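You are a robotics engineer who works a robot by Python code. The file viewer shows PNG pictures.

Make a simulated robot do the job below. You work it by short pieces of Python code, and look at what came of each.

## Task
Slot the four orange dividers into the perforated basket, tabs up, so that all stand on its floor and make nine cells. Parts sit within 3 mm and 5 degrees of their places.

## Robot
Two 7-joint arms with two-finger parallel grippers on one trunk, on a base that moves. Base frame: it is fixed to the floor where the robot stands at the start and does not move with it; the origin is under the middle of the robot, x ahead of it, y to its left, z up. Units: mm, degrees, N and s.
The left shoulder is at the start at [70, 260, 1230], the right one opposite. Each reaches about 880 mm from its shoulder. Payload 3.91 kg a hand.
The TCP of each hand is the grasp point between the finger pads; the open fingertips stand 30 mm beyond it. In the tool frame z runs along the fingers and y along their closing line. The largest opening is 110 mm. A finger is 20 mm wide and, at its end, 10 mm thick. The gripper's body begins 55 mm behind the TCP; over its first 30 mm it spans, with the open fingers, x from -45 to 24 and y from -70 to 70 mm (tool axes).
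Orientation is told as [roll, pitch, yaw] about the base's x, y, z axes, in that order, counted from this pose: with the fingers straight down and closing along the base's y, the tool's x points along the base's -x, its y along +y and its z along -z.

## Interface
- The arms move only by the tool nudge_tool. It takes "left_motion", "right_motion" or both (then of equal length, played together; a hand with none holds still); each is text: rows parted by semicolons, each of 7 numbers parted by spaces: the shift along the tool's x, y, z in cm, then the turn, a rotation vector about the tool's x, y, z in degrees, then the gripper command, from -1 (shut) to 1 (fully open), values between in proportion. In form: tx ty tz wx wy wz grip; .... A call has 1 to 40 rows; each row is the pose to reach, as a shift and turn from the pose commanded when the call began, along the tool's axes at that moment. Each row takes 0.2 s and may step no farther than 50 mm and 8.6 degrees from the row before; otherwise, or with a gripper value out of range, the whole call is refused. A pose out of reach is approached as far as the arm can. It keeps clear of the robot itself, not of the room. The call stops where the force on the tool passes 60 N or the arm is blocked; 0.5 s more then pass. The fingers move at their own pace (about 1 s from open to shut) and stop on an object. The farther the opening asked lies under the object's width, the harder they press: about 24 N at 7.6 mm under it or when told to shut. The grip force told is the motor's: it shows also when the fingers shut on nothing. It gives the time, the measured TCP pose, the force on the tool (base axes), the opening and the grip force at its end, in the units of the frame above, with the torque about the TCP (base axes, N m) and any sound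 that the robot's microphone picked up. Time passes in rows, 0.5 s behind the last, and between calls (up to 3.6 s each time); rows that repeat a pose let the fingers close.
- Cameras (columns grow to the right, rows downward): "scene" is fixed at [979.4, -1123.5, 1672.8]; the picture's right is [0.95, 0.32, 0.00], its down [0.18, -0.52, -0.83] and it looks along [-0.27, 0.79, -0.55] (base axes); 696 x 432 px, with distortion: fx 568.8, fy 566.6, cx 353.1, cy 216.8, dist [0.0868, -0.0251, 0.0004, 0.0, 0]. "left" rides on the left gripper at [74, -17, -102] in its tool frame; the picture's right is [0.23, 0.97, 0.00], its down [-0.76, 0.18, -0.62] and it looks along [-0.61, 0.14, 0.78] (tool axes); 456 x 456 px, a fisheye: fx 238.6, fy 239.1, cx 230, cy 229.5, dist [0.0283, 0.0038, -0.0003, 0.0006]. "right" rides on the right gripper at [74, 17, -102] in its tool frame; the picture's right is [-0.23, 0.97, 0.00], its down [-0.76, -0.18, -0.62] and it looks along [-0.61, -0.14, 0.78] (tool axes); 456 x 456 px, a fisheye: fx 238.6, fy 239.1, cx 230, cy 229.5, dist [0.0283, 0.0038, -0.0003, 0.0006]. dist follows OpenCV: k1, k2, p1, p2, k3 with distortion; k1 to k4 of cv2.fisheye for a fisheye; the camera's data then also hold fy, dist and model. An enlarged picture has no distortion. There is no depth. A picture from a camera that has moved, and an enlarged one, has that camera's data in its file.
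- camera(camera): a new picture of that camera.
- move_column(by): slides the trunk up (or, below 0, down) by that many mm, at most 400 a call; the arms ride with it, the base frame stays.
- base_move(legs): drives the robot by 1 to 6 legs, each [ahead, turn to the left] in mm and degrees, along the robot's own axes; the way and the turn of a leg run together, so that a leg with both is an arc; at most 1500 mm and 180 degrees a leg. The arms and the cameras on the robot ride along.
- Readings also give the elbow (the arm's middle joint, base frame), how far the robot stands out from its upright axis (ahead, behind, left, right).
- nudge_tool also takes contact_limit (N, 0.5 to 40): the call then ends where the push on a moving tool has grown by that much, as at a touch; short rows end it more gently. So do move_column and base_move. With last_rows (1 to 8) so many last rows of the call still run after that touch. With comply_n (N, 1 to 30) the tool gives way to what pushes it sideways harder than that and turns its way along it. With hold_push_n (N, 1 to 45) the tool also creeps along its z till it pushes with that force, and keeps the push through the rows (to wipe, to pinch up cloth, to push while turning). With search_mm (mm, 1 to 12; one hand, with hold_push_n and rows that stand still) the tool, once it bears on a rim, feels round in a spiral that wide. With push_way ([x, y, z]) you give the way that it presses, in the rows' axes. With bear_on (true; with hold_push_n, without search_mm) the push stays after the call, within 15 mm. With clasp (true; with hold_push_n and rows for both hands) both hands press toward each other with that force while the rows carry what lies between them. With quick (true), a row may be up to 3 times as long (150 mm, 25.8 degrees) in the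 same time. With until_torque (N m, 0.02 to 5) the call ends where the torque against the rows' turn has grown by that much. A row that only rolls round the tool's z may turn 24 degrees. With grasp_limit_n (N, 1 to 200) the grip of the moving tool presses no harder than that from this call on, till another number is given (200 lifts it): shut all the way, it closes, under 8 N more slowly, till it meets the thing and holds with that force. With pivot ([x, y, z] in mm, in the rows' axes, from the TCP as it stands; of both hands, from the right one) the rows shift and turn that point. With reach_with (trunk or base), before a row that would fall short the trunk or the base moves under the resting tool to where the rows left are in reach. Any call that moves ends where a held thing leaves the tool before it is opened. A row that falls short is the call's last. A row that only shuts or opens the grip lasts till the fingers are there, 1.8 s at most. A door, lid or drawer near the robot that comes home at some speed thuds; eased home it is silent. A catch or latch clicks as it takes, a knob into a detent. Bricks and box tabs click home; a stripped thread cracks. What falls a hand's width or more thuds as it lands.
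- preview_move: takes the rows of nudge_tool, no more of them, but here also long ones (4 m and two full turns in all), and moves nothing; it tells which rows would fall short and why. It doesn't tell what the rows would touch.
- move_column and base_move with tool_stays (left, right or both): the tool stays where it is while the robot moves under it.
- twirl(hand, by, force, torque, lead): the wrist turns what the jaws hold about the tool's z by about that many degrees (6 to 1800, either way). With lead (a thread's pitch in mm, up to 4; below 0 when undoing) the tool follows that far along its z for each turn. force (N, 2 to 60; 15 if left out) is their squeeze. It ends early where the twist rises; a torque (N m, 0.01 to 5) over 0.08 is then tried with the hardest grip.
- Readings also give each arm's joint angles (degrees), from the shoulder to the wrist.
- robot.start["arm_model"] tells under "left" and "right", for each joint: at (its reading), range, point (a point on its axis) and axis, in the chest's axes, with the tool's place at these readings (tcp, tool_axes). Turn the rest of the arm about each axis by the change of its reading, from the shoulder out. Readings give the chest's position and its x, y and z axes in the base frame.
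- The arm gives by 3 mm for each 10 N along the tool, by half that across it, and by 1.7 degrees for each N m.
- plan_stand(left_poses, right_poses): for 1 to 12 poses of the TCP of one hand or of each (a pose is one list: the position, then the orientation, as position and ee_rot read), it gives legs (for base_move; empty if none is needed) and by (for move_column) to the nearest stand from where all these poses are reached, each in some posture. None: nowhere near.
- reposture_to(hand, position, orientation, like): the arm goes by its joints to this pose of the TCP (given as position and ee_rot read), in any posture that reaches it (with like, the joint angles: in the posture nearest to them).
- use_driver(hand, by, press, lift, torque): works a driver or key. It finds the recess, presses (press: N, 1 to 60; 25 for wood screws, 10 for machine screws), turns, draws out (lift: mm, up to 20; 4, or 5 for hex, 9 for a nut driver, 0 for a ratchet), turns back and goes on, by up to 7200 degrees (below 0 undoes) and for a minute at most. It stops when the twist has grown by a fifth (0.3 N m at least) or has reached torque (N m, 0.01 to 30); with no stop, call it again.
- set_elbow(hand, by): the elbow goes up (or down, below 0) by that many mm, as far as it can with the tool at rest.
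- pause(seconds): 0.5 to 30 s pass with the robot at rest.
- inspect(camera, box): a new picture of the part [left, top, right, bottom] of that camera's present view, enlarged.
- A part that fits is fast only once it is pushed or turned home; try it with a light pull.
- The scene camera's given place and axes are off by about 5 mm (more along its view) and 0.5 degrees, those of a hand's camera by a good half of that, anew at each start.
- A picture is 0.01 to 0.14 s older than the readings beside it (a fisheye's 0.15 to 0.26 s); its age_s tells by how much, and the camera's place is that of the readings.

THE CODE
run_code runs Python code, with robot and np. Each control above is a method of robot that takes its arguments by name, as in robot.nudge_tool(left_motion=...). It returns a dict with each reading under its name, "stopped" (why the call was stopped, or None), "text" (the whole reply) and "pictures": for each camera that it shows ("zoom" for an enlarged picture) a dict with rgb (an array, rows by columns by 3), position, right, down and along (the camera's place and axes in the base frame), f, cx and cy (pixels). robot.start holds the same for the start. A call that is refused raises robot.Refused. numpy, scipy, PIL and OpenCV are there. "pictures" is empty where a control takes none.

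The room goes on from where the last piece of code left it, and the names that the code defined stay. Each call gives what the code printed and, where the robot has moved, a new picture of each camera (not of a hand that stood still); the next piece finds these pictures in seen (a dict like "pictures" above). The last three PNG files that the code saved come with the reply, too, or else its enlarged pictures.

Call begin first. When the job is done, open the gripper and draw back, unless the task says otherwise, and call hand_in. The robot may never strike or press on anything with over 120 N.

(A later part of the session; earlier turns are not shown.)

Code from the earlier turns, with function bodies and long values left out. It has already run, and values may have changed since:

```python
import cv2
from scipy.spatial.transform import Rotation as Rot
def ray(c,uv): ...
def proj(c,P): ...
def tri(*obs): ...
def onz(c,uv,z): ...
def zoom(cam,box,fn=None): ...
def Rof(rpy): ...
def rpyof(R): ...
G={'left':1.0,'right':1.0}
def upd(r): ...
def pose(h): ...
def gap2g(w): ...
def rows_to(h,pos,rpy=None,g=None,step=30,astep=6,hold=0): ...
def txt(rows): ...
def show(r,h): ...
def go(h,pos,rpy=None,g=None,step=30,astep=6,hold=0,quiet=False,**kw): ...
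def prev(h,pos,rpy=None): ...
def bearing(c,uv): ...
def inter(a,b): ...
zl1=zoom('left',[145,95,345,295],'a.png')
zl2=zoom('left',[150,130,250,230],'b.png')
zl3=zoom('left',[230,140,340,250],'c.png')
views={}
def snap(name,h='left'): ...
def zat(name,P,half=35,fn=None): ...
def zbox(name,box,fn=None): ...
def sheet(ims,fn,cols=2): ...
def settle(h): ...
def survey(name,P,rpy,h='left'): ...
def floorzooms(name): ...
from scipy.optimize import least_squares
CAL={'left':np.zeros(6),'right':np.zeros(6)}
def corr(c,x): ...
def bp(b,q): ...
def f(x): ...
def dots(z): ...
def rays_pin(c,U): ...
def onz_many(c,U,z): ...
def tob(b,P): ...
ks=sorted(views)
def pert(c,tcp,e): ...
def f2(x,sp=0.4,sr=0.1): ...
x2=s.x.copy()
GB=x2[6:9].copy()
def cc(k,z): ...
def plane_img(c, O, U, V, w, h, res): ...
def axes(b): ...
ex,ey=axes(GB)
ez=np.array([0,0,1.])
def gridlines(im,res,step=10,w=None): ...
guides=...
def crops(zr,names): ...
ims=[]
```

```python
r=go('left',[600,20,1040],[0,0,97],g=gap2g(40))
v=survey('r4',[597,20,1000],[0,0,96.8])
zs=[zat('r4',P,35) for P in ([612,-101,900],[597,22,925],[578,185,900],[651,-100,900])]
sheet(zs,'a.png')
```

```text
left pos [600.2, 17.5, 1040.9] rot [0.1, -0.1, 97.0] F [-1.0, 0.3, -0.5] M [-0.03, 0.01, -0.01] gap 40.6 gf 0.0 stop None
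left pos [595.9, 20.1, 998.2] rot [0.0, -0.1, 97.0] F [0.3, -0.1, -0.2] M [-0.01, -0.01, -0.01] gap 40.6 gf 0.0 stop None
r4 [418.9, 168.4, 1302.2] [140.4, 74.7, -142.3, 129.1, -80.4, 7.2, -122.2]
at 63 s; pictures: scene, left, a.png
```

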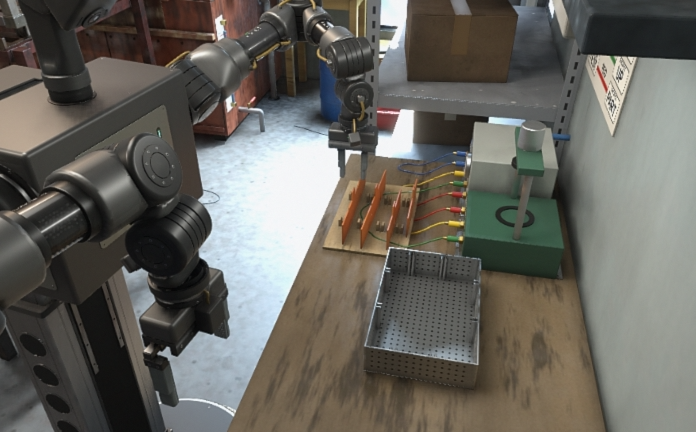

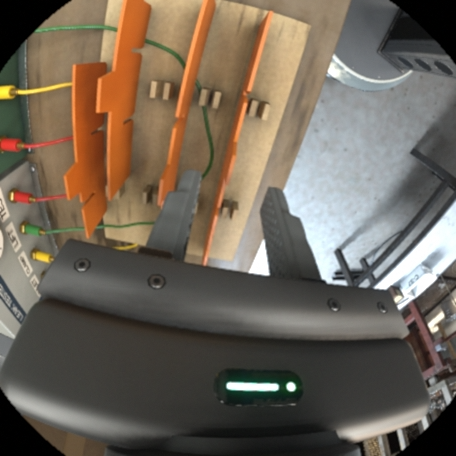

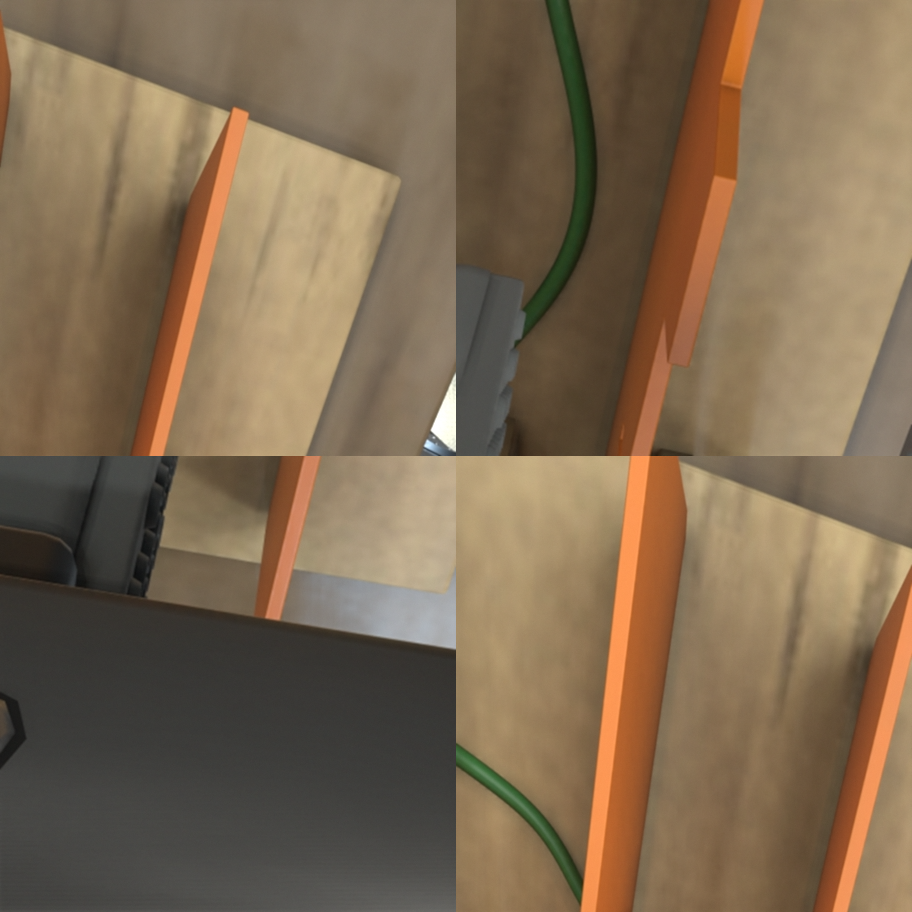

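```python
Z=lambda k,i: cc(k,views[k]['z'][i])
pa,e=tri((Z('r4',0),(241,110)),(Z('r3',2),(260,391))); print('end-',pa,e)
pt1,e=tri((Z('r4',1),(269,178)),(Z('r3',1),(299,390))); print('tab-',pt1,e)
pt2,e=tri((Z('r4',1),(224,365)),(Z('r3',1),(223,377))); print('tab+',pt2,e)
pb=onz(Z('r3',0),(76,301),pa[2]); print('end+',pb,np.linalg.norm(pb-pa))
q=onz(Z('r4',2),(274,163),pa[2]); print(q, 'yaw',np.degrees(np.arctan2(*(q-pa)[[1,0]])),np.degrees(np.arctan2(*(pb-pa)[[1,0]])))
def face(cs,A,B,off,w=310,zc=885,res=4):
    A=np.array([*A[:2],zc]);B=np.array([*B[:2],zc]); u=(B-A)/np.linalg.norm(B-A); n=np.array([u[1],-u[0],0])
    out=None
    for c in cs:
        im=plane_img(c,(A+B)/2+n*off,u,ez,w,90,res)
        if out is None: out=im
        else:
            m=cv2.erode((im.sum(2)>0).astype(np.uint8),np.ones((5,5)))>0; out[m]=im[m]
    return gridlines(out,res,10)
cL=lambda z: corr(z,CAL['left'])
ims=[face([cc('r3',views['r3']['main']),Z('r3',0),Z('r3',2),Z('r3',1)],pa,pb,1.5),
face([cL(zl1),cL(zl2),cL(zl3)],pa,pb,-1.5),
face([cL(zl1),cL(zl2),cL(zl3)],(660,-102),(636.5,186),-1.5),
face([cL(zl1),cL(zl2),cL(zl3)],(718.5,-87),(700.5,103),-1.5),
face([cL(zl1),cL(zl2),cL(zl3)],(750,-23),(727,166),-1.5)]
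sheet(ims[:3],'a.png',1); sheet(ims[3:],'b.png',1)
```

```text
end- [ 611.81 -101.26  907.76] [0.4, 0.4]
tab- [598.61  10.54 931.86] [0.6, 0.6]
tab+ [595.13  35.88 932.88] [0.4, 0.4]
end+ [576.46 186.56 907.76] 289.99014021577875
[579.41 159.15 907.76] yaw 97.09167516333332 97.0016175548693
at 63 s; pictures: a.png, b.png
```

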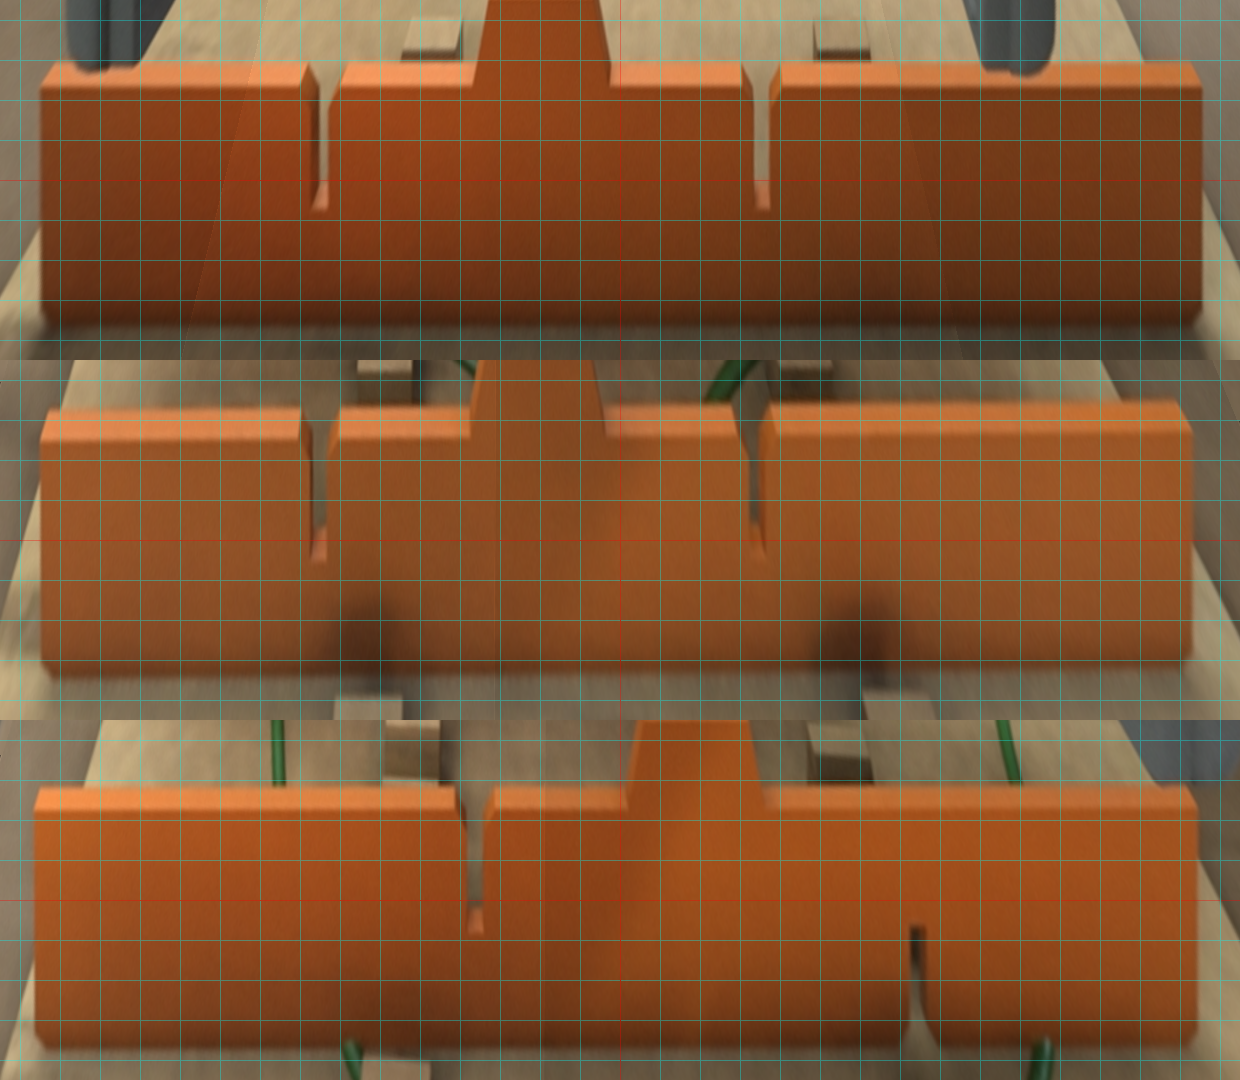

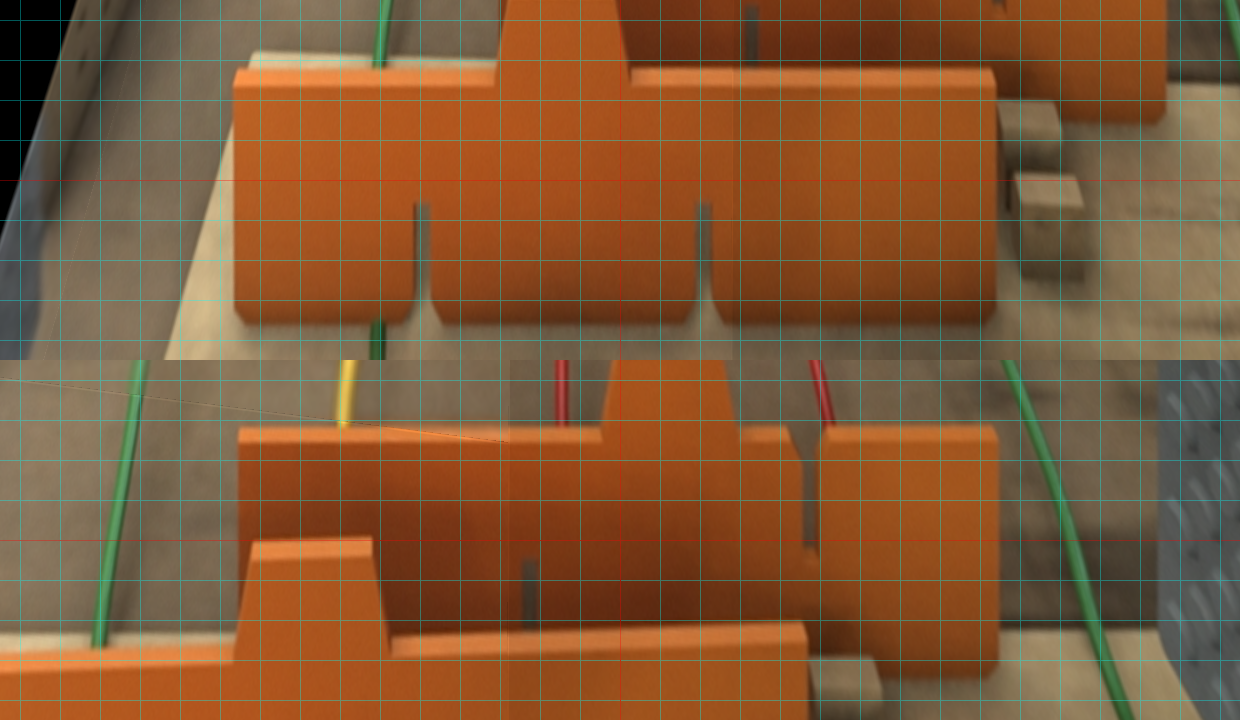

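```python
def f3(x):
    y=np.r_[x[:10],12.5,12.5,x[10:]]; return f2(y,0.7,0.06)
s=least_squares(f3,np.r_[x2[:10],x2[12:]],loss='soft_l1',x_scale='jac')
x3=np.r_[s.x[:10],12.5,12.5,s.x[10:]]; print(x3[:10]); print(x3[12:].reshape(-1,6).std(0))
CAL['left']=x3[:6].copy(); GB=x3[6:9].copy(); ZF=x3[9]; PIT=np.array([12.5,12.5])
for k in ks: views[k]['e']=x3[12+6*ks.index(k):][:6].copy()
LANE={k:v*12.5/12.582 for k,v in dict(A=-51.2,B=19.4,P=-35.8,Q=75.3).items()}; BC=np.array([-2.65,-0.3])*0.9935
ex,ey=axes(GB)
pa,e=tri((Z('r4',0),(241,110)),(Z('r3',2),(260,391))); print('end-',pa,e)
t1=onz(Z('r4',1),(269,178),pa[2]+24.5); t2=onz(Z('r4',1),(224,365),pa[2]+24.5); print(t1,t2)
pa=onz(Z('r4',0),(241,110),pa[2]); q=onz(Z('r4',2),(274,163),pa[2]); yaw=np.degrees(np.arctan2(*(q-pa)[[1,0]])); print(pa,q,yaw)
tab=(t1+t2)/2
r=go('left',[tab[0],tab[1],975],[0,0,yaw],g=gap2g(28),step=15,hold=2)
r=go('left',[tab[0],tab[1],929],[0,0,yaw],step=5,contact_limit=3)
settle('left'); snap('g1'); z=zbox('g1',[180,130,290,240],'a.png'); z=zbox('g1',[130,0,350,260],'b.png')
```

```text
[  -0.74    0.57    1.24    0.04   -0.17   -0.3   857.87 -280.12    7.09  846.5 ]
[0.7  0.58 0.55 0.02 0.04 0.06]
end- [ 611.69 -100.7   908.41] [0.6, 0.6]
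[598.02  10.78 932.91] [594.6   36.32 932.91]
[ 611.23 -100.33  908.41] [579.4  158.48 908.41] 97.01104719377426
left pos [596.0, 23.1, 975.6] rot [-0.1, 0.4, 97.0] F [0.2, 0.2, 0.4] M [0.0, 0.02, 0.02] gap 28.6 gf 0.0 stop None
left pos [598.1, 23.5, 931.1] rot [0.0, -0.1, 97.0] F [-0.1, 0.7, -0.2] M [0.02, 0.03, 0.01] gap 28.6 gf 0.1 stop None
at 67 s; pictures: scene, left, a.png, b.png
```

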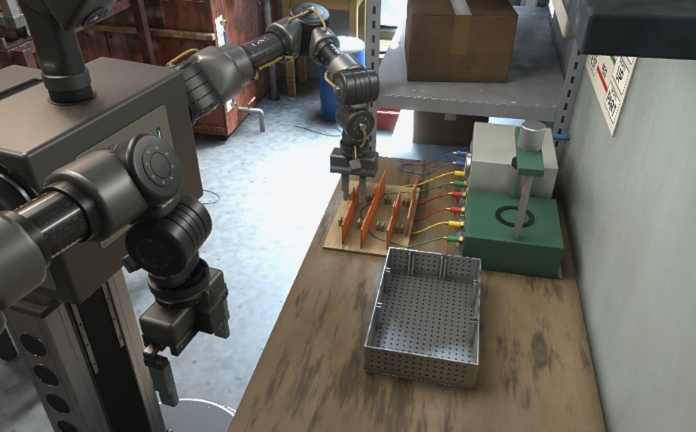

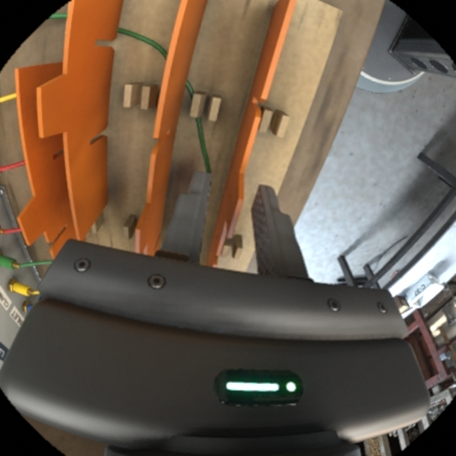

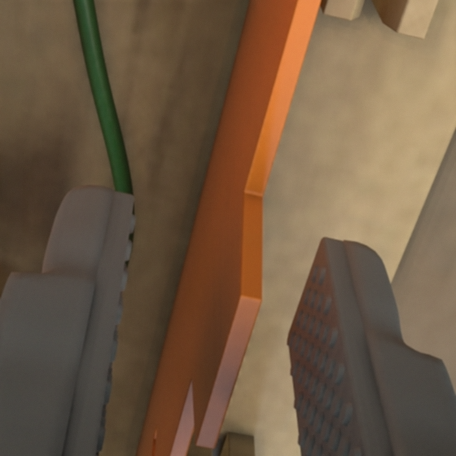

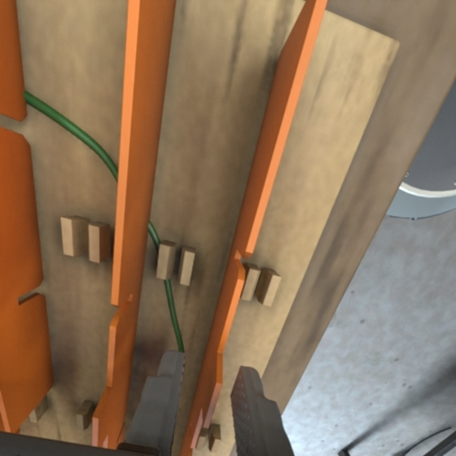

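```python
def totool(k,P):
    p,R=views[k]['pose']; return (np.atleast_2d(P)-p)@R
def ontool(k,c,uv,axis,val):
    p,R=views[k]['pose']; o,d=ray(c,uv); o=(o-p)@R; d=d@R; return o+d*(val-o[axis])/d[axis]
c=Z('g1',0); print(views['g1']['pose'][0])
for uv,z in [((251,298),932.9),((205,447),932.9),((254,194),908.4),((308,0),908.4)]: P=onz(c,uv,z); print(P,totool('g1',P))
P=onz(Z('g1',1),(320,0),908.4); print(P,totool('g1',P))
for uv in [(134,195),(325,238)]: print(ontool('g1',c,uv,2,30))
```

```text
[598.3  23.4 931.2]
[598.2    9.71 932.9 ] [[13.57  1.75 -1.72]]
[594.95  35.5  932.9 ] [[-12.42   1.87  -1.68]]
[598.05   6.58 908.4 ] [[16.71  2.27 22.77]]
[601.72 -20.83 908.4 ] [[44.36  1.92 22.72]]
[611.4  -96.15 908.4 ] [[120.3    1.36  22.59]]
[  8.96 -14.74  30.  ]
[ 8.84 16.58 30.  ]
at 67 s; pictures: none, as the robot has not moved
```

```python
def rel(h,d=(0,0,0),w=(0,0,0),g=None,step=10,astep=5,hold=0,base=False,quiet=False,**kw):
    d=np.array(d,float); w=np.array(w,float)
    if base: R=pose(h)[1]; d=R.T@d; w=R.T@w
    if g is not None: G[h]=g
    n=int(max(1,np.ceil(np.linalg.norm(d)/step),np.ceil(np.linalg.norm(w)/astep)))
    rows=[np.r_[d*(i+1)/n/10,w*(i+1)/n,G[h]] for i in range(n)]; rows+= [rows[-1]]*hold
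    r=upd(robot.nudge_tool(**{h+'_motion':txt(rows)},**kw))
    if not quiet: show(r,h)
    return r
r=rel('left',(0,1.3,1.5),hold=1)
r=rel('left',g=gap2g(10),hold=1)
settle('left'); snap('g1b'); z1=zbox('g1b',[180,130,290,240])
r=rel('left',g=-1,hold=3); print(r['text'])
settle('left'); snap('g1c'); z2=zbox('g1c',[180,130,290,240]); sheet([z1,z2],'a.png')
```

```text
left pos [597.0, 23.2, 930.0] rot [0.0, -0.1, 96.9] F [-0.6, -0.4, -0.3] M [0.02, -0.01, 0.02] gap 28.6 gf 0.1 stop None
left pos [597.1, 23.2, 929.8] rot [0.0, -0.1, 96.9] F [0.3, -0.4, -0.4] M [-0.01, 0.03, 0.0] gap 10.5 gf 0.1 stop None
left pos [597.3, 23.3, 929.7] rot [0.0, -0.1, 96.9] F [-0.1, 0.0, 0.2] M [0.0, 0.0, 0.03] gap 2.8 gf 24.0 stop None
time: 70.2
left_position: [597.3, 23.3, 929.7]
left_ee_rot: [0.0, -0.1, 96.9]
left_wrist_force: [-0.1, 0.0, 0.2]
left_mean force: [-0.06, 0.02, 0.27]
left_moment: [0.0, 0.0, 0.03]
left_finger_gap: 2.8
left_grasp_force: 24.0
left_joint angles: [121.7, 76.3, -136.4, 125.5, -73.4, -2.9, -125.7]
left_elbow: [428.1, 170.0, 1264.6]
right_position: [617.9, -695.5, 1104.0]
right_ee_rot: [0.1, -0.1, -1.7]
right_wrist_force: [0.0, -0.8, -0.2]
right_mean force: [0.06, -0.21, -0.22]
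right_moment: [-0.02, 0.0, 0.03]
right_finger_gap: 109.9
right_grasp_force: 0.1
right_joint angles: [118.3, 39.3, -93.9, 135.8, -83.9, 25.3, -172.6]
right_elbow: [572.4, -932.3, 1374.9]
left joints allow a turn about the tool's z of: [40.0, -290.0]
trunk travel left (down, up): [-739.0, 201.0]
robot x, y, heading: [235.4, -448.8, -1.7]
stands out: [434.0, 284.0, 700.0, 542.0]
chest position: [237.8, -446.8, 1226.3]
chest axes: [[0.9997, -0.0257, -0.0002], [0.0257, 0.9997, -0.0001], [0.0002, 0.0001, 1.0]]
at 71 s; pictures: scene, left, a.png
```

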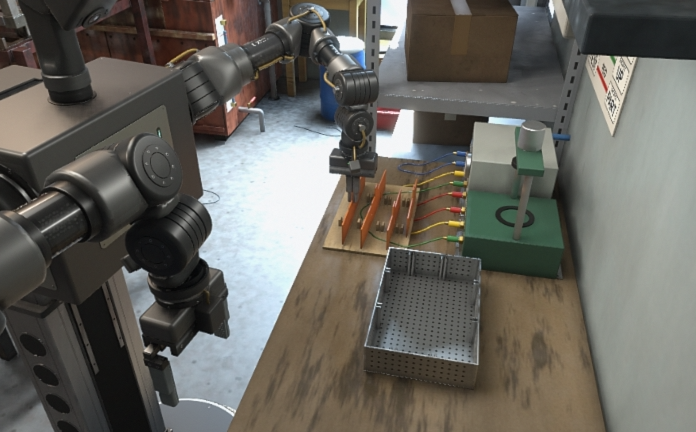

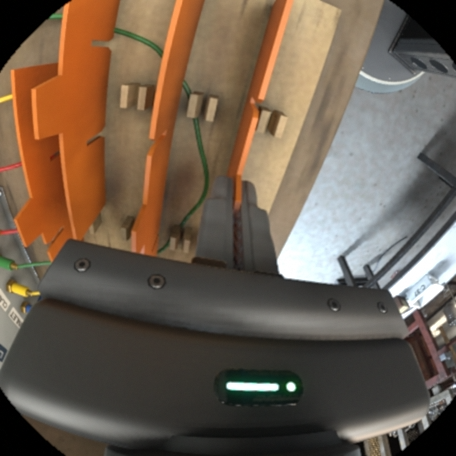

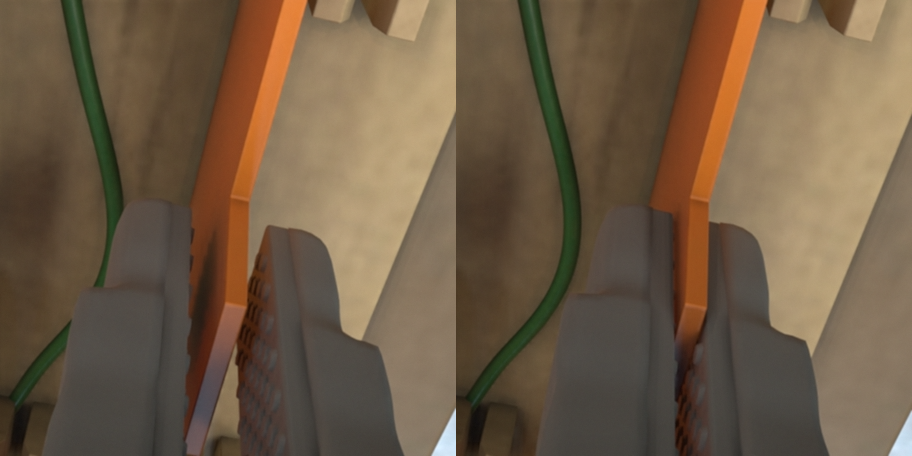

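```python
zg=zbox('g1c',[130,0,350,260])
r=rel('left',(0,0,-30),step=5,contact_limit=5)
r=rel('left',(0,0,-90),step=15)
settle('left'); snap('h1'); z1=zbox('h1',[180,130,290,240]); z2=zbox('h1',[130,0,350,260]); sheet([zg,z2],'a.png')
z=zoom('scene',[300,100,450,270],'b.png')
```

```text
left pos [597.2, 23.8, 958.6] rot [0.0, -0.1, 96.9] F [0.9, 0.4, 0.1] M [-0.01, -0.01, 0.01] gap 2.8 gf 24.2 stop None
left pos [594.4, 22.5, 1048.9] rot [0.0, -0.1, 96.9] F [-0.3, 0.0, -0.2] M [0.02, -0.01, -0.01] gap 2.8 gf 23.6 stop None
at 75 s; pictures: scene, left, a.png, b.png
```

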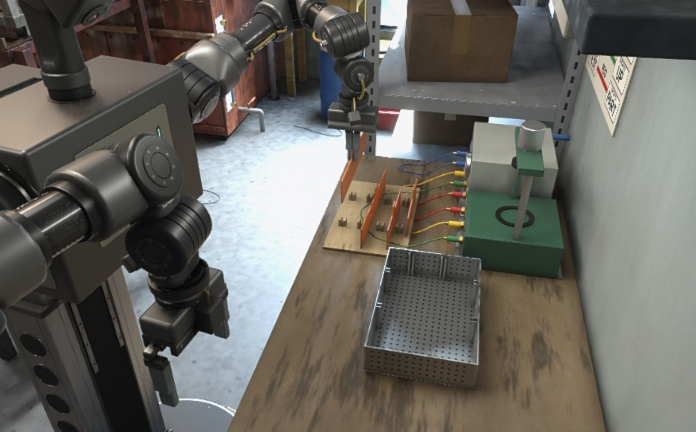

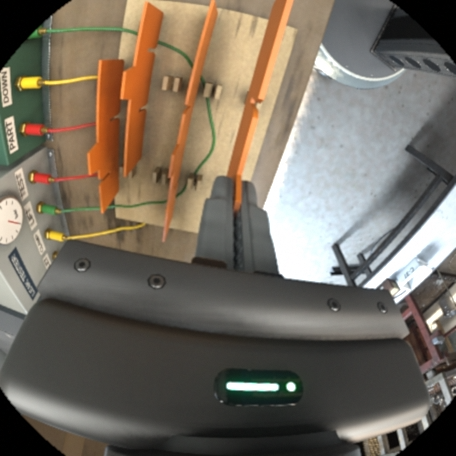

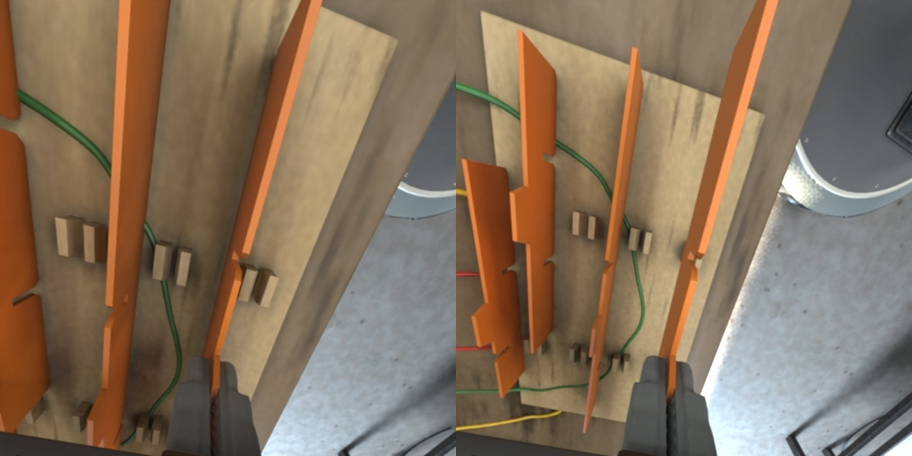

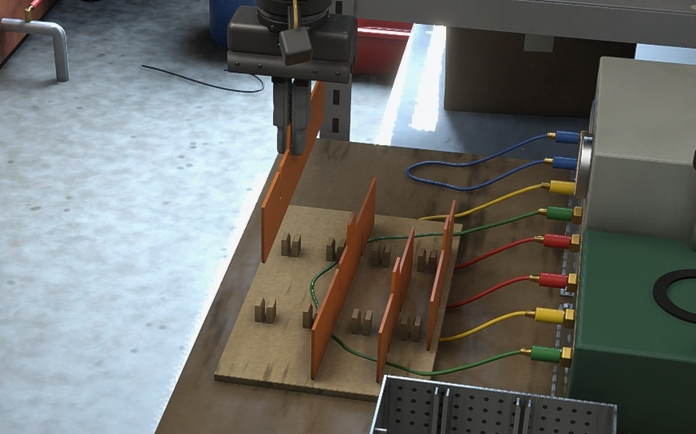

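```python
def outline(L,tab,slots):
    # (s,h): s along the length from the middle, h above the bottom edge
    H=60; top=[(-L/2,H)]; feats=[(tab,'tab')]+[(s,'s') for s,k in slots if k=='top']
    for s,k in sorted(feats):
        top+= [(s-17,H),(s-13,H+25),(s+13,H+25),(s+17,H)] if k=='tab' else [(s-5,H),(s-2,H-5.5),(s-2,29.5),(s+2,29.5),(s+2,H-5.5),(s+5,H)]
    top+=[(L/2,H),(L/2,3),(L/2-3,0)]
    for s in sorted([s for s,k in slots if k=='bot'],reverse=True): top+=[(s+5,0),(s+2,5.5),(s+2,30.5),(s-2,30.5),(s-2,5.5),(s-5,0)]
    top+=[(-L/2+3,0),(-L/2,3),(-L/2,H)]
    return np.array(top,float)
OUT={1:outline(290,-19.5,[(-75.1,'top'),(35.3,'top')]),2:outline(290,20,[(-35.3,'top'),(75.1,'bot')]),3:outline(190,-13,[(-48.2,'bot'),(22,'bot')]),4:outline(190,13,[(-22,'bot'),(48.2,'top')])}
def inhand(n,q,sgn=-1,side=0,pts=None):
    # q: x,y,z of the bottom edge's middle in the tool frame, then turns about tool x,y,z
    o=OUT[n] if pts is None else np.atleast_2d(pts)
    P=np.c_[sgn*o[:,0],np.full(len(o),side),-o[:,1]]
    return Rot.from_rotvec(q[3:],degrees=True).apply(P)+q[:3]
def draw(c,polys,col=(0,255,0),up=2,im=None):
    if im is None: im=cv2.resize(c['rgb'],None,fx=up,fy=up,interpolation=cv2.INTER_CUBIC)
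    for P in polys:
        P=np.array(P); Q=np.concatenate([np.linspace(P[i],P[i+1],8) for i in range(len(P)-1)])
        u=(proj(c,Q)+0.5)*up-0.5; u=np.clip(u,-5000,5000)
        cv2.polylines(im,[np.round(u*16).astype(np.int32)],False,col,1,cv2.LINE_AA,4)
    return im
def w(k,Pt): p,R=views[k]['pose']; return p+Pt@R.T
q1=np.array([-19.0,0.6,81.3,0,0,0])
z3=zbox('h1',[240,0,310,70]); z4=zbox('h1',[220,70,290,140])
ims=[draw(Z(k,i),[w(k,inhand(1,q1,side=sd)) for sd in (-1.5,1.5)],up=1.5) for k,i in [('g1c',0),('g1c',1),('h1',0),('h1',1)]]
sheet(ims,'a.png')
sheet([draw(Z('h1',i),[w('h1',inhand(1,q1,side=sd)) for sd in (-1.5,1.5)],up=1.5) for i in (2,3)],'b.png')
```

```text
at 75 s; pictures: a.png, b.png
```

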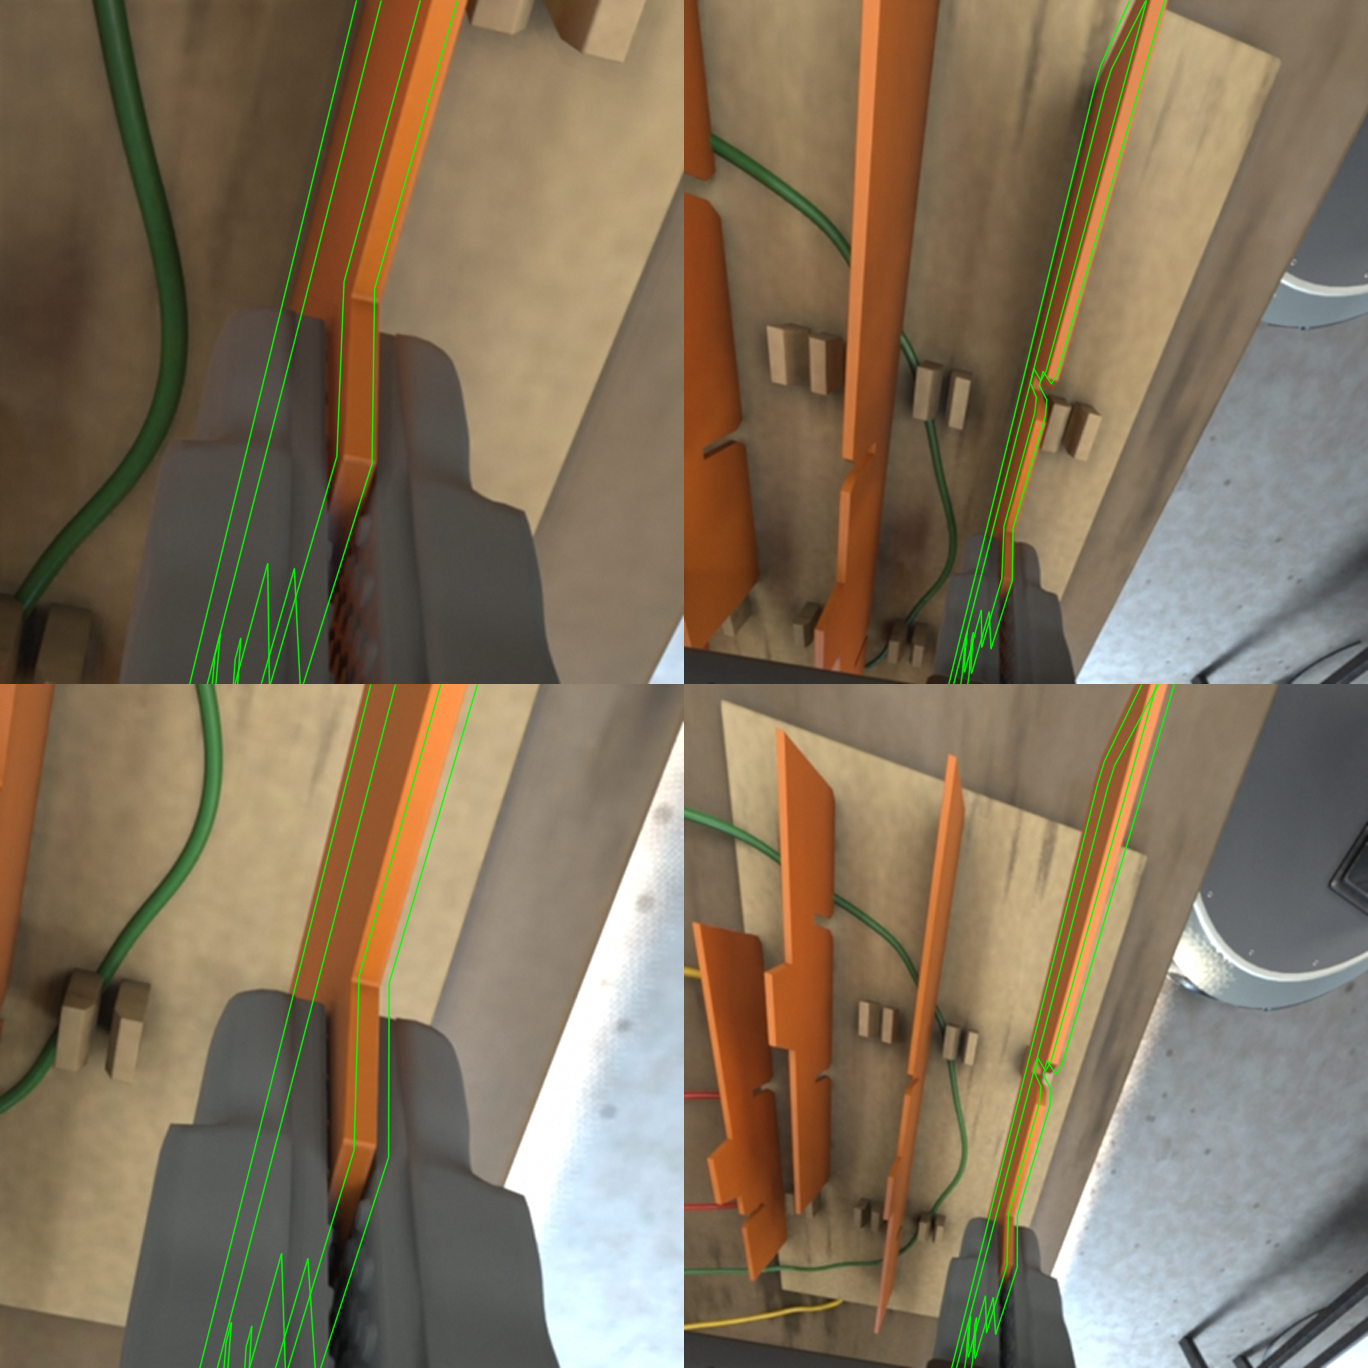

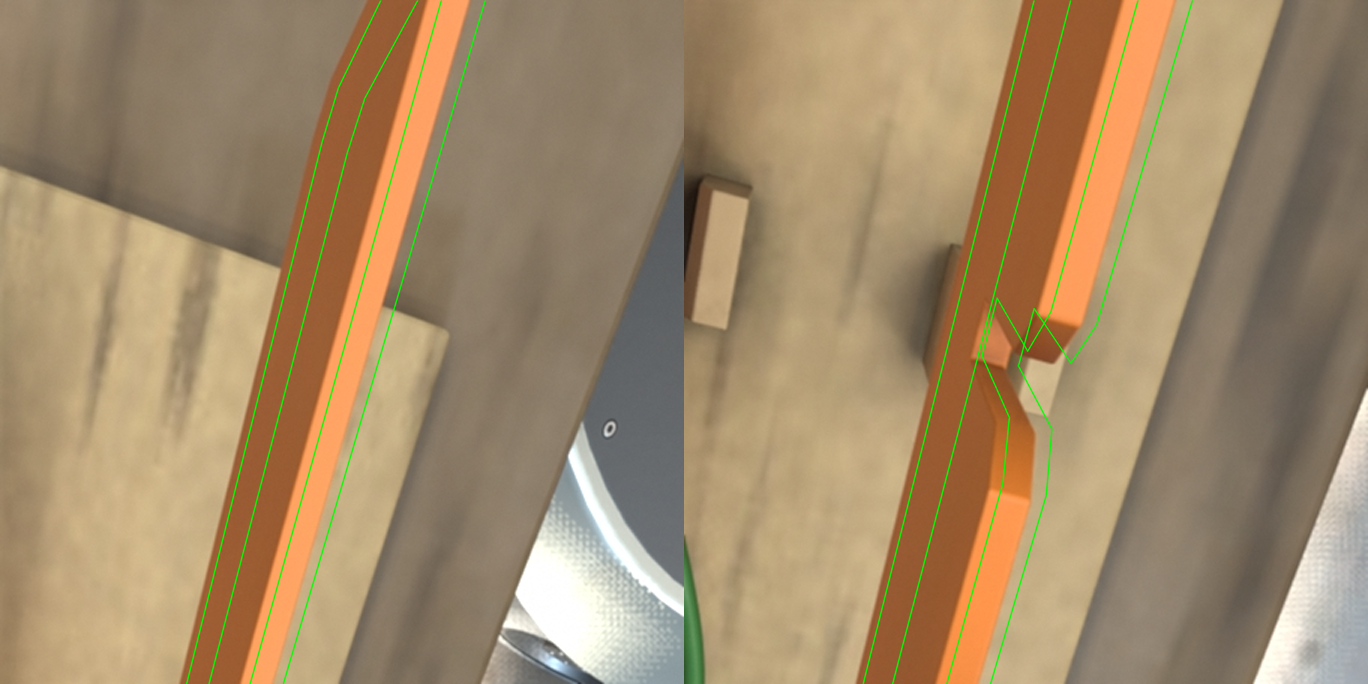

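```python
TT=[]
for k,v in views.items():
    p,R=v['pose']; c=v['main']; Rc=np.c_[c['right'],c['down'],c['along']]
    t=(c['position']-p)@R; Rr_=R.T@Rc; TT.append((t,Rr_))
Rm=Rot.from_matrix([r for t,r in TT]).mean()
for k,(t,r) in zip(views,TT): print(k,t,(Rot.from_matrix(r)*Rm.inv()).as_rotvec(degrees=True),views[k].get('e',np.zeros(6))[:3]@views[k]['pose'][1])
tm=np.mean([t for t,r in TT],0); print(tm,Rm.as_matrix().T.round(4).tolist())
```

```text
b1 [  72.8   -17.19 -103.25] [ 0.09 -0.03 -0.02] [ 0.44 -0.05  0.43]
b2 [  73.13  -16.75 -103.68] [ 0.06  0.13 -0.06] [-0.63 -0.16  0.34]
b3 [  73.74  -18.02 -103.29] [ 0.08 -0.02  0.08] [0.25 0.86 0.59]
b4 [  74.3   -16.99 -101.77] [-0.04 -0.07  0.07] [-0.79 -0.58 -1.37]
b5 [  72.83  -15.88 -102.98] [ 0.13 -0.01  0.07] [ 0.5  -0.03 -0.22]
b6 [  74.84  -16.84 -102.37] [-0.13 -0.18  0.13] [-0.34 -0.71  0.01]
b7 [  72.29  -17.94 -103.8 ] [-0.05  0.11 -0.05] [1.01 1.09 0.25]
b8 [  73.    -18.16 -102.83] [-0.09 -0.06 -0.1 ] [ 0.4  -0.86  0.01]
b9 [  73.48  -17.93 -102.19] [ 0.24 -0.05  0.02] [-0.52  0.73 -0.52]
r1 [  72.51  -17.71 -104.57] [-0.07  0.14  0.11] [0. 0. 0.]
r2 [  75.87  -16.63 -102.63] [ 0.15  0.08 -0.01] [0. 0. 0.]
r3 [  73.61  -16.64 -102.87] [ 0.03 -0.01  0.06] [0. 0. 0.]
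r4 [  73.22  -17.69 -104.53] [ 0.03 -0.05  0.11] [0. 0. 0.]
g1 [  73.98  -17.72 -104.33] [-0.17  0.05 -0.17] [0. 0. 0.]
g1b [  72.99  -16.13 -101.73] [-0.1  -0.02 -0.08] [0. 0. 0.]
g1c [  73.    -16.23 -101.73] [-0.09 -0.01 -0.07] [0. 0. 0.]
h1 [  74.22  -17.99 -102.83] [-0.07 -0.   -0.07] [0. 0. 0.]
[  73.52  -17.2  -103.02] [[0.2283, 0.9736, -0.0006], [-0.7615, 0.1782, -0.6231], [-0.6066, 0.1427, 0.7821]]
at 75 s; pictures: none, as the robot has not moved
```

```python
CT={'left':(tm.copy(),Rm.as_matrix())}
def tframe(k):
    v=views[k]; c=v['main']; t,Rr_=CT[v['h']]
    Rc=np.c_[c['right'],c['down'],c['along']]; U,_,Vt=np.linalg.svd(Rc); R=U@Vt@Rr_.T; p=c['position']-R@t
    e=v.get('e',np.zeros(6)); Re=Rot.from_rotvec(e[3:],degrees=True).as_matrix(); t0=v['pose'][0]
    return t0+Re@(p-t0)+e[:3],Re@R
def w(k,Pt): p,R=tframe(k); return p+Pt@R.T
def totool(k,P): p,R=tframe(k); return (np.atleast_2d(P)-p)@R
def un(uv,up=1.5): return (np.array(uv,float)+0.5)/up-0.5
def fit_inhand(n,q0,pts,lines=(),sgn=-1,sig=(2,1,2,1,2,1)):
    def f(q):
        o=[]
        for k,i,sh,sd,uv in pts: o+=list(proj(Z(k,i),w(k,inhand(n,q,sgn,sd,sh)))[0]-uv)
        for k,i,sh,sd,uv in lines:
            a,b=proj(Z(k,i),w(k,inhand(n,q,sgn,sd,sh))); d=(b-a)/np.linalg.norm(b-a); o.append(d[0]*(uv[1]-a[1])-d[1]*(uv[0]-a[0]))
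        return np.r_[o,(q-q0)/sig]
    s=least_squares(f,q0); print('q',s.x,'sd',np.sqrt(np.diag(np.linalg.inv(s.jac.T@s.jac)))); print('res',s.fun[:-6]); return s.x
pts=[('h1',0,(-32.5,85),-1.5,un((346,455))),('h1',0,(-32.5,85),1.5,un((376,461))),('h1',0,(-36.5,60),-1.5,un((353,296))),('h1',0,(-36.5,60),1.5,un((380,303))),
('h1',3,(-80.1,60),-1.5,un((356,318))),('h1',3,(-80.1,60),1.5,un((394,326))),('h1',3,(-70.1,60),-1.5,un((307,492))),('h1',3,(-70.1,60),1.5,un((346,500))),('h1',3,(-73.1,29.5),-1.5,un((289,358))),('h1',2,(-145,3),-1.5,un((331,78)))]
lines=[('h1',2,[(-145,60),(-90,60)],-1.5,un((428,0))),('h1',2,[(-145,60),(-90,60)],1.5,un((469,0))),('h1',2,[(-145,0),(-90,0)],-1.5,un((181,683)))]
q1=fit_inhand(1,np.array([-19.0,0.6,81.3,0,0,0]),pts,lines)
sheet([draw(Z('h1',i),[w('h1',inhand(1,q1,side=sd)) for sd in (-1.5,1.5)],up=1.5) for i in (0,1,2,3)],'b.png')
```

```text
q [-19.41   1.04  83.63  -0.13   0.93  -0.23] sd [0.07 0.17 0.28 0.11 0.1  0.06]
res [-1.02  5.04  1.65  5.65 -0.55 -4.71  1.28 -5.   -3.24  0.09  1.67  3.1  -1.32 -3.19  1.39 -1.04  0.31 -2.96  0.28  2.58 -0.94  0.84  0.47]
at 75 s; pictures: b.png
```

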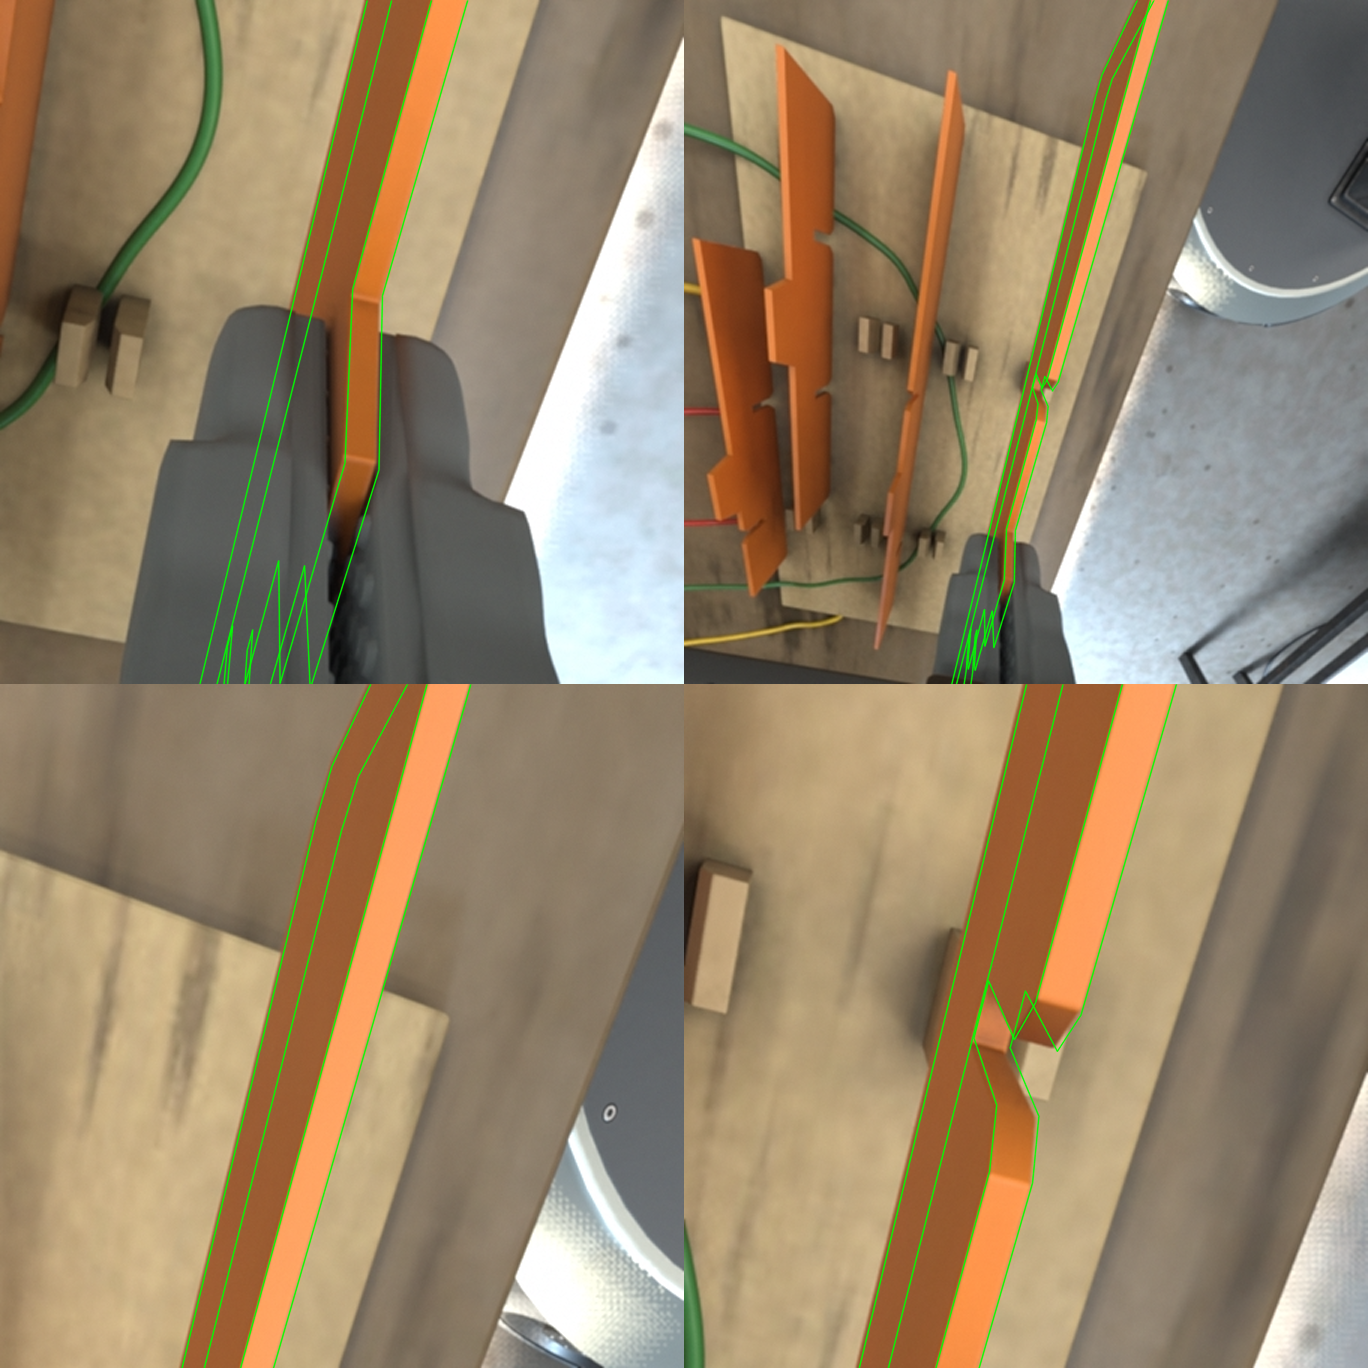

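```python
def target(n,q,lane,yaw,hb,along=0,sgn=-1):
    # tool pose that puts the divider's bottom middle hb above the floor in the lane, level
    m=bp(GB,[LANE[lane],BC[1]+along,ZF+hb] if lane in 'AB' else [BC[0]+along,LANE[lane],ZF+hb])[0]
    Rd=Rof([0,0,GB[2]+yaw]); R=Rd@Rot.from_rotvec(q[3:],degrees=True).as_matrix().T
    return m-R@q[:3],R
q1n=np.array([-19.2,1.0,82.5,-0.1,0.3,-0.23])
r=go('left',[780,-210,1070],[0,0,97],step=25)
r=go('left',[820,-240,1070],[0,0,187],astep=5)
p,R=target(1,q1n,'B',270,130); print(p,rpyof(R)); prev('left',p,R)
r=go('left',p,R,astep=5); print(r['left_joint angles'])
```

```text
left pos [780.6, -207.6, 1070.2] rot [0.0, -0.1, 96.9] F [0.4, 0.3, -0.6] M [-0.01, 0.0, 0.0] gap 2.8 gf 23.8 stop None
left pos [819.9, -240.7, 1069.7] rot [0.1, -0.2, -173.0] F [0.0, -0.3, -0.6] M [-0.05, -0.03, 0.02] gap 2.8 gf 23.9 stop None
[ 873.84 -258.65 1058.9 ] [ -0.1   -0.3  -83.14]
every row is in reach
left pos [874.3, -260.8, 1057.9] rot [0.0, -0.2, -83.1] F [1.0, 0.2, -0.8] M [0.0, 0.01, -0.02] gap 2.8 gf 23.9 stop None
[112.6, 13.8, -121.8, 68.9, -73.3, 29.7, 61.7]
at 86 s; pictures: scene, left
```

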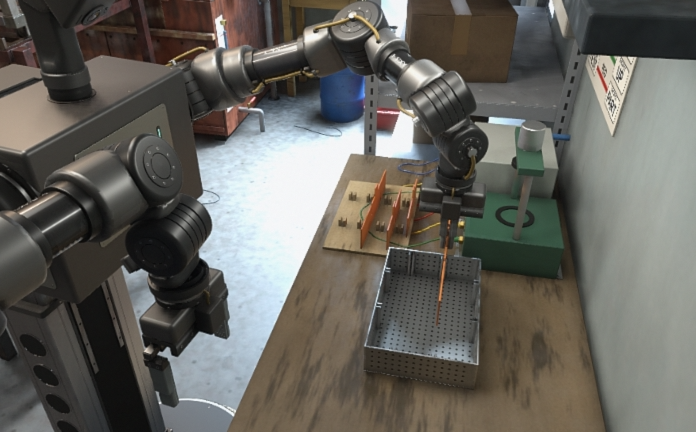

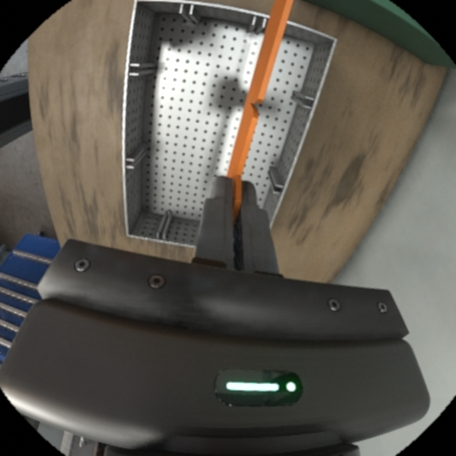

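```python
for P,rpy in [([700,-520,1030],[0,-40,45]),([700,-520,1030],[0,-40,20]),([690,-470,1030],[0,-40,0]),([700,-520,1030],[30,-30,-10]),([700,-520,1030],[35,-20,-30]),([700,-520,1030],[0,-40,55])]:
    print(rpy,end=' '); prev('right',P,rpy)
```

```text
[0, -40, 45] right hand would fall short: row 1, 2, 3, 4, 5, 6, 7, 8 (row 1: joint 5, 7 at its end (1 is at the shoulder); short by 8.0 mm and 3.0 degrees; another posture of the arm reaches the last pose; with reach_with the robot looks for a place from which the rows are in reach)
[0, -40, 20] every row is in reach
[0, -40, 0] every row is in reach
[30, -30, -10] every row is in reach
[35, -20, -30] every row is in reach
[0, -40, 55] right hand would fall short: row 1, 2, 3, 4, 5, 6, 7, 8, 9 (row 1: joint 5, 7 at its end (1 is at the shoulder); short by 11.0 mm and 4.0 degrees; another posture of the arm reaches the last pose; with reach_with the robot looks for a place from which the rows are in reach)
at 86 s; pictures: scene
```

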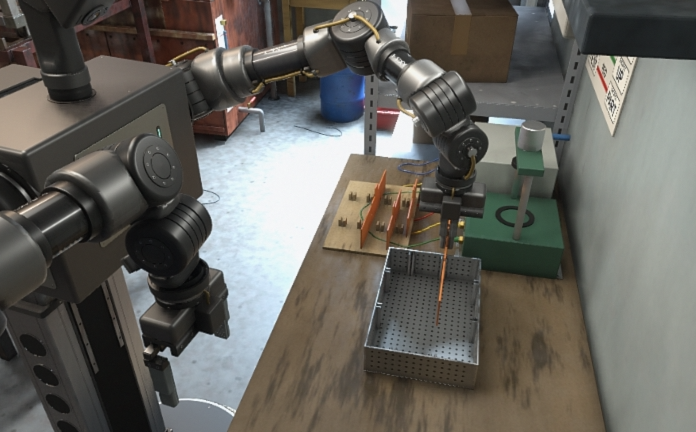

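```python
for P,rpy in [([730,-530,1020],[12,-52,20])]:
    prev('right',P,rpy)
r=go('right',[700,-560,1060],[6,-40,5],step=25,astep=5)
prev('right',[730,-530,1020],[12,-52,20])
r=go('right',[730,-530,1020],[12,-52,20],step=25,astep=5); print(r['right_joint angles'],r['right_elbow'],r['left_position'])
```

```text
right hand would fall short: row 4, 5, 6, 7, 8 (row 4: joint 5, 7 at its end (1 is at the shoulder); short by 10.0 mm and 3.0 degrees; another posture of the arm reaches the last pose; with reach_with the robot looks for a place from which the rows are in reach)
right pos [701.3, -562.1, 1058.7] rot [5.7, -39.9, 5.1] F [0.7, 0.4, 0.1] M [0.03, -0.01, 0.02] gap 109.9 gf 0.1 stop None
right hand would fall short: row 2, 3 (row 2: joint 7 at its end (1 is at the shoulder); short by 8.0 mm and 3.0 degrees; another posture of the arm reaches the last pose; with reach_with the robot looks for a place from which the rows are in reach)
right pos [716.1, -544.8, 1037.2] rot [9.6, -46.3, 12.9] F [0.5, -0.1, 0.1] M [0.0, -0.01, 0.03] gap 109.9 gf 0.1 stop None
[100.9, 21.4, -99.8, 138.5, -77.5, -44.8, -172.4] [654.1, -828.4, 1289.9] [875.1, -259.0, 1059.0]
at 90 s; pictures: scene, right
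```

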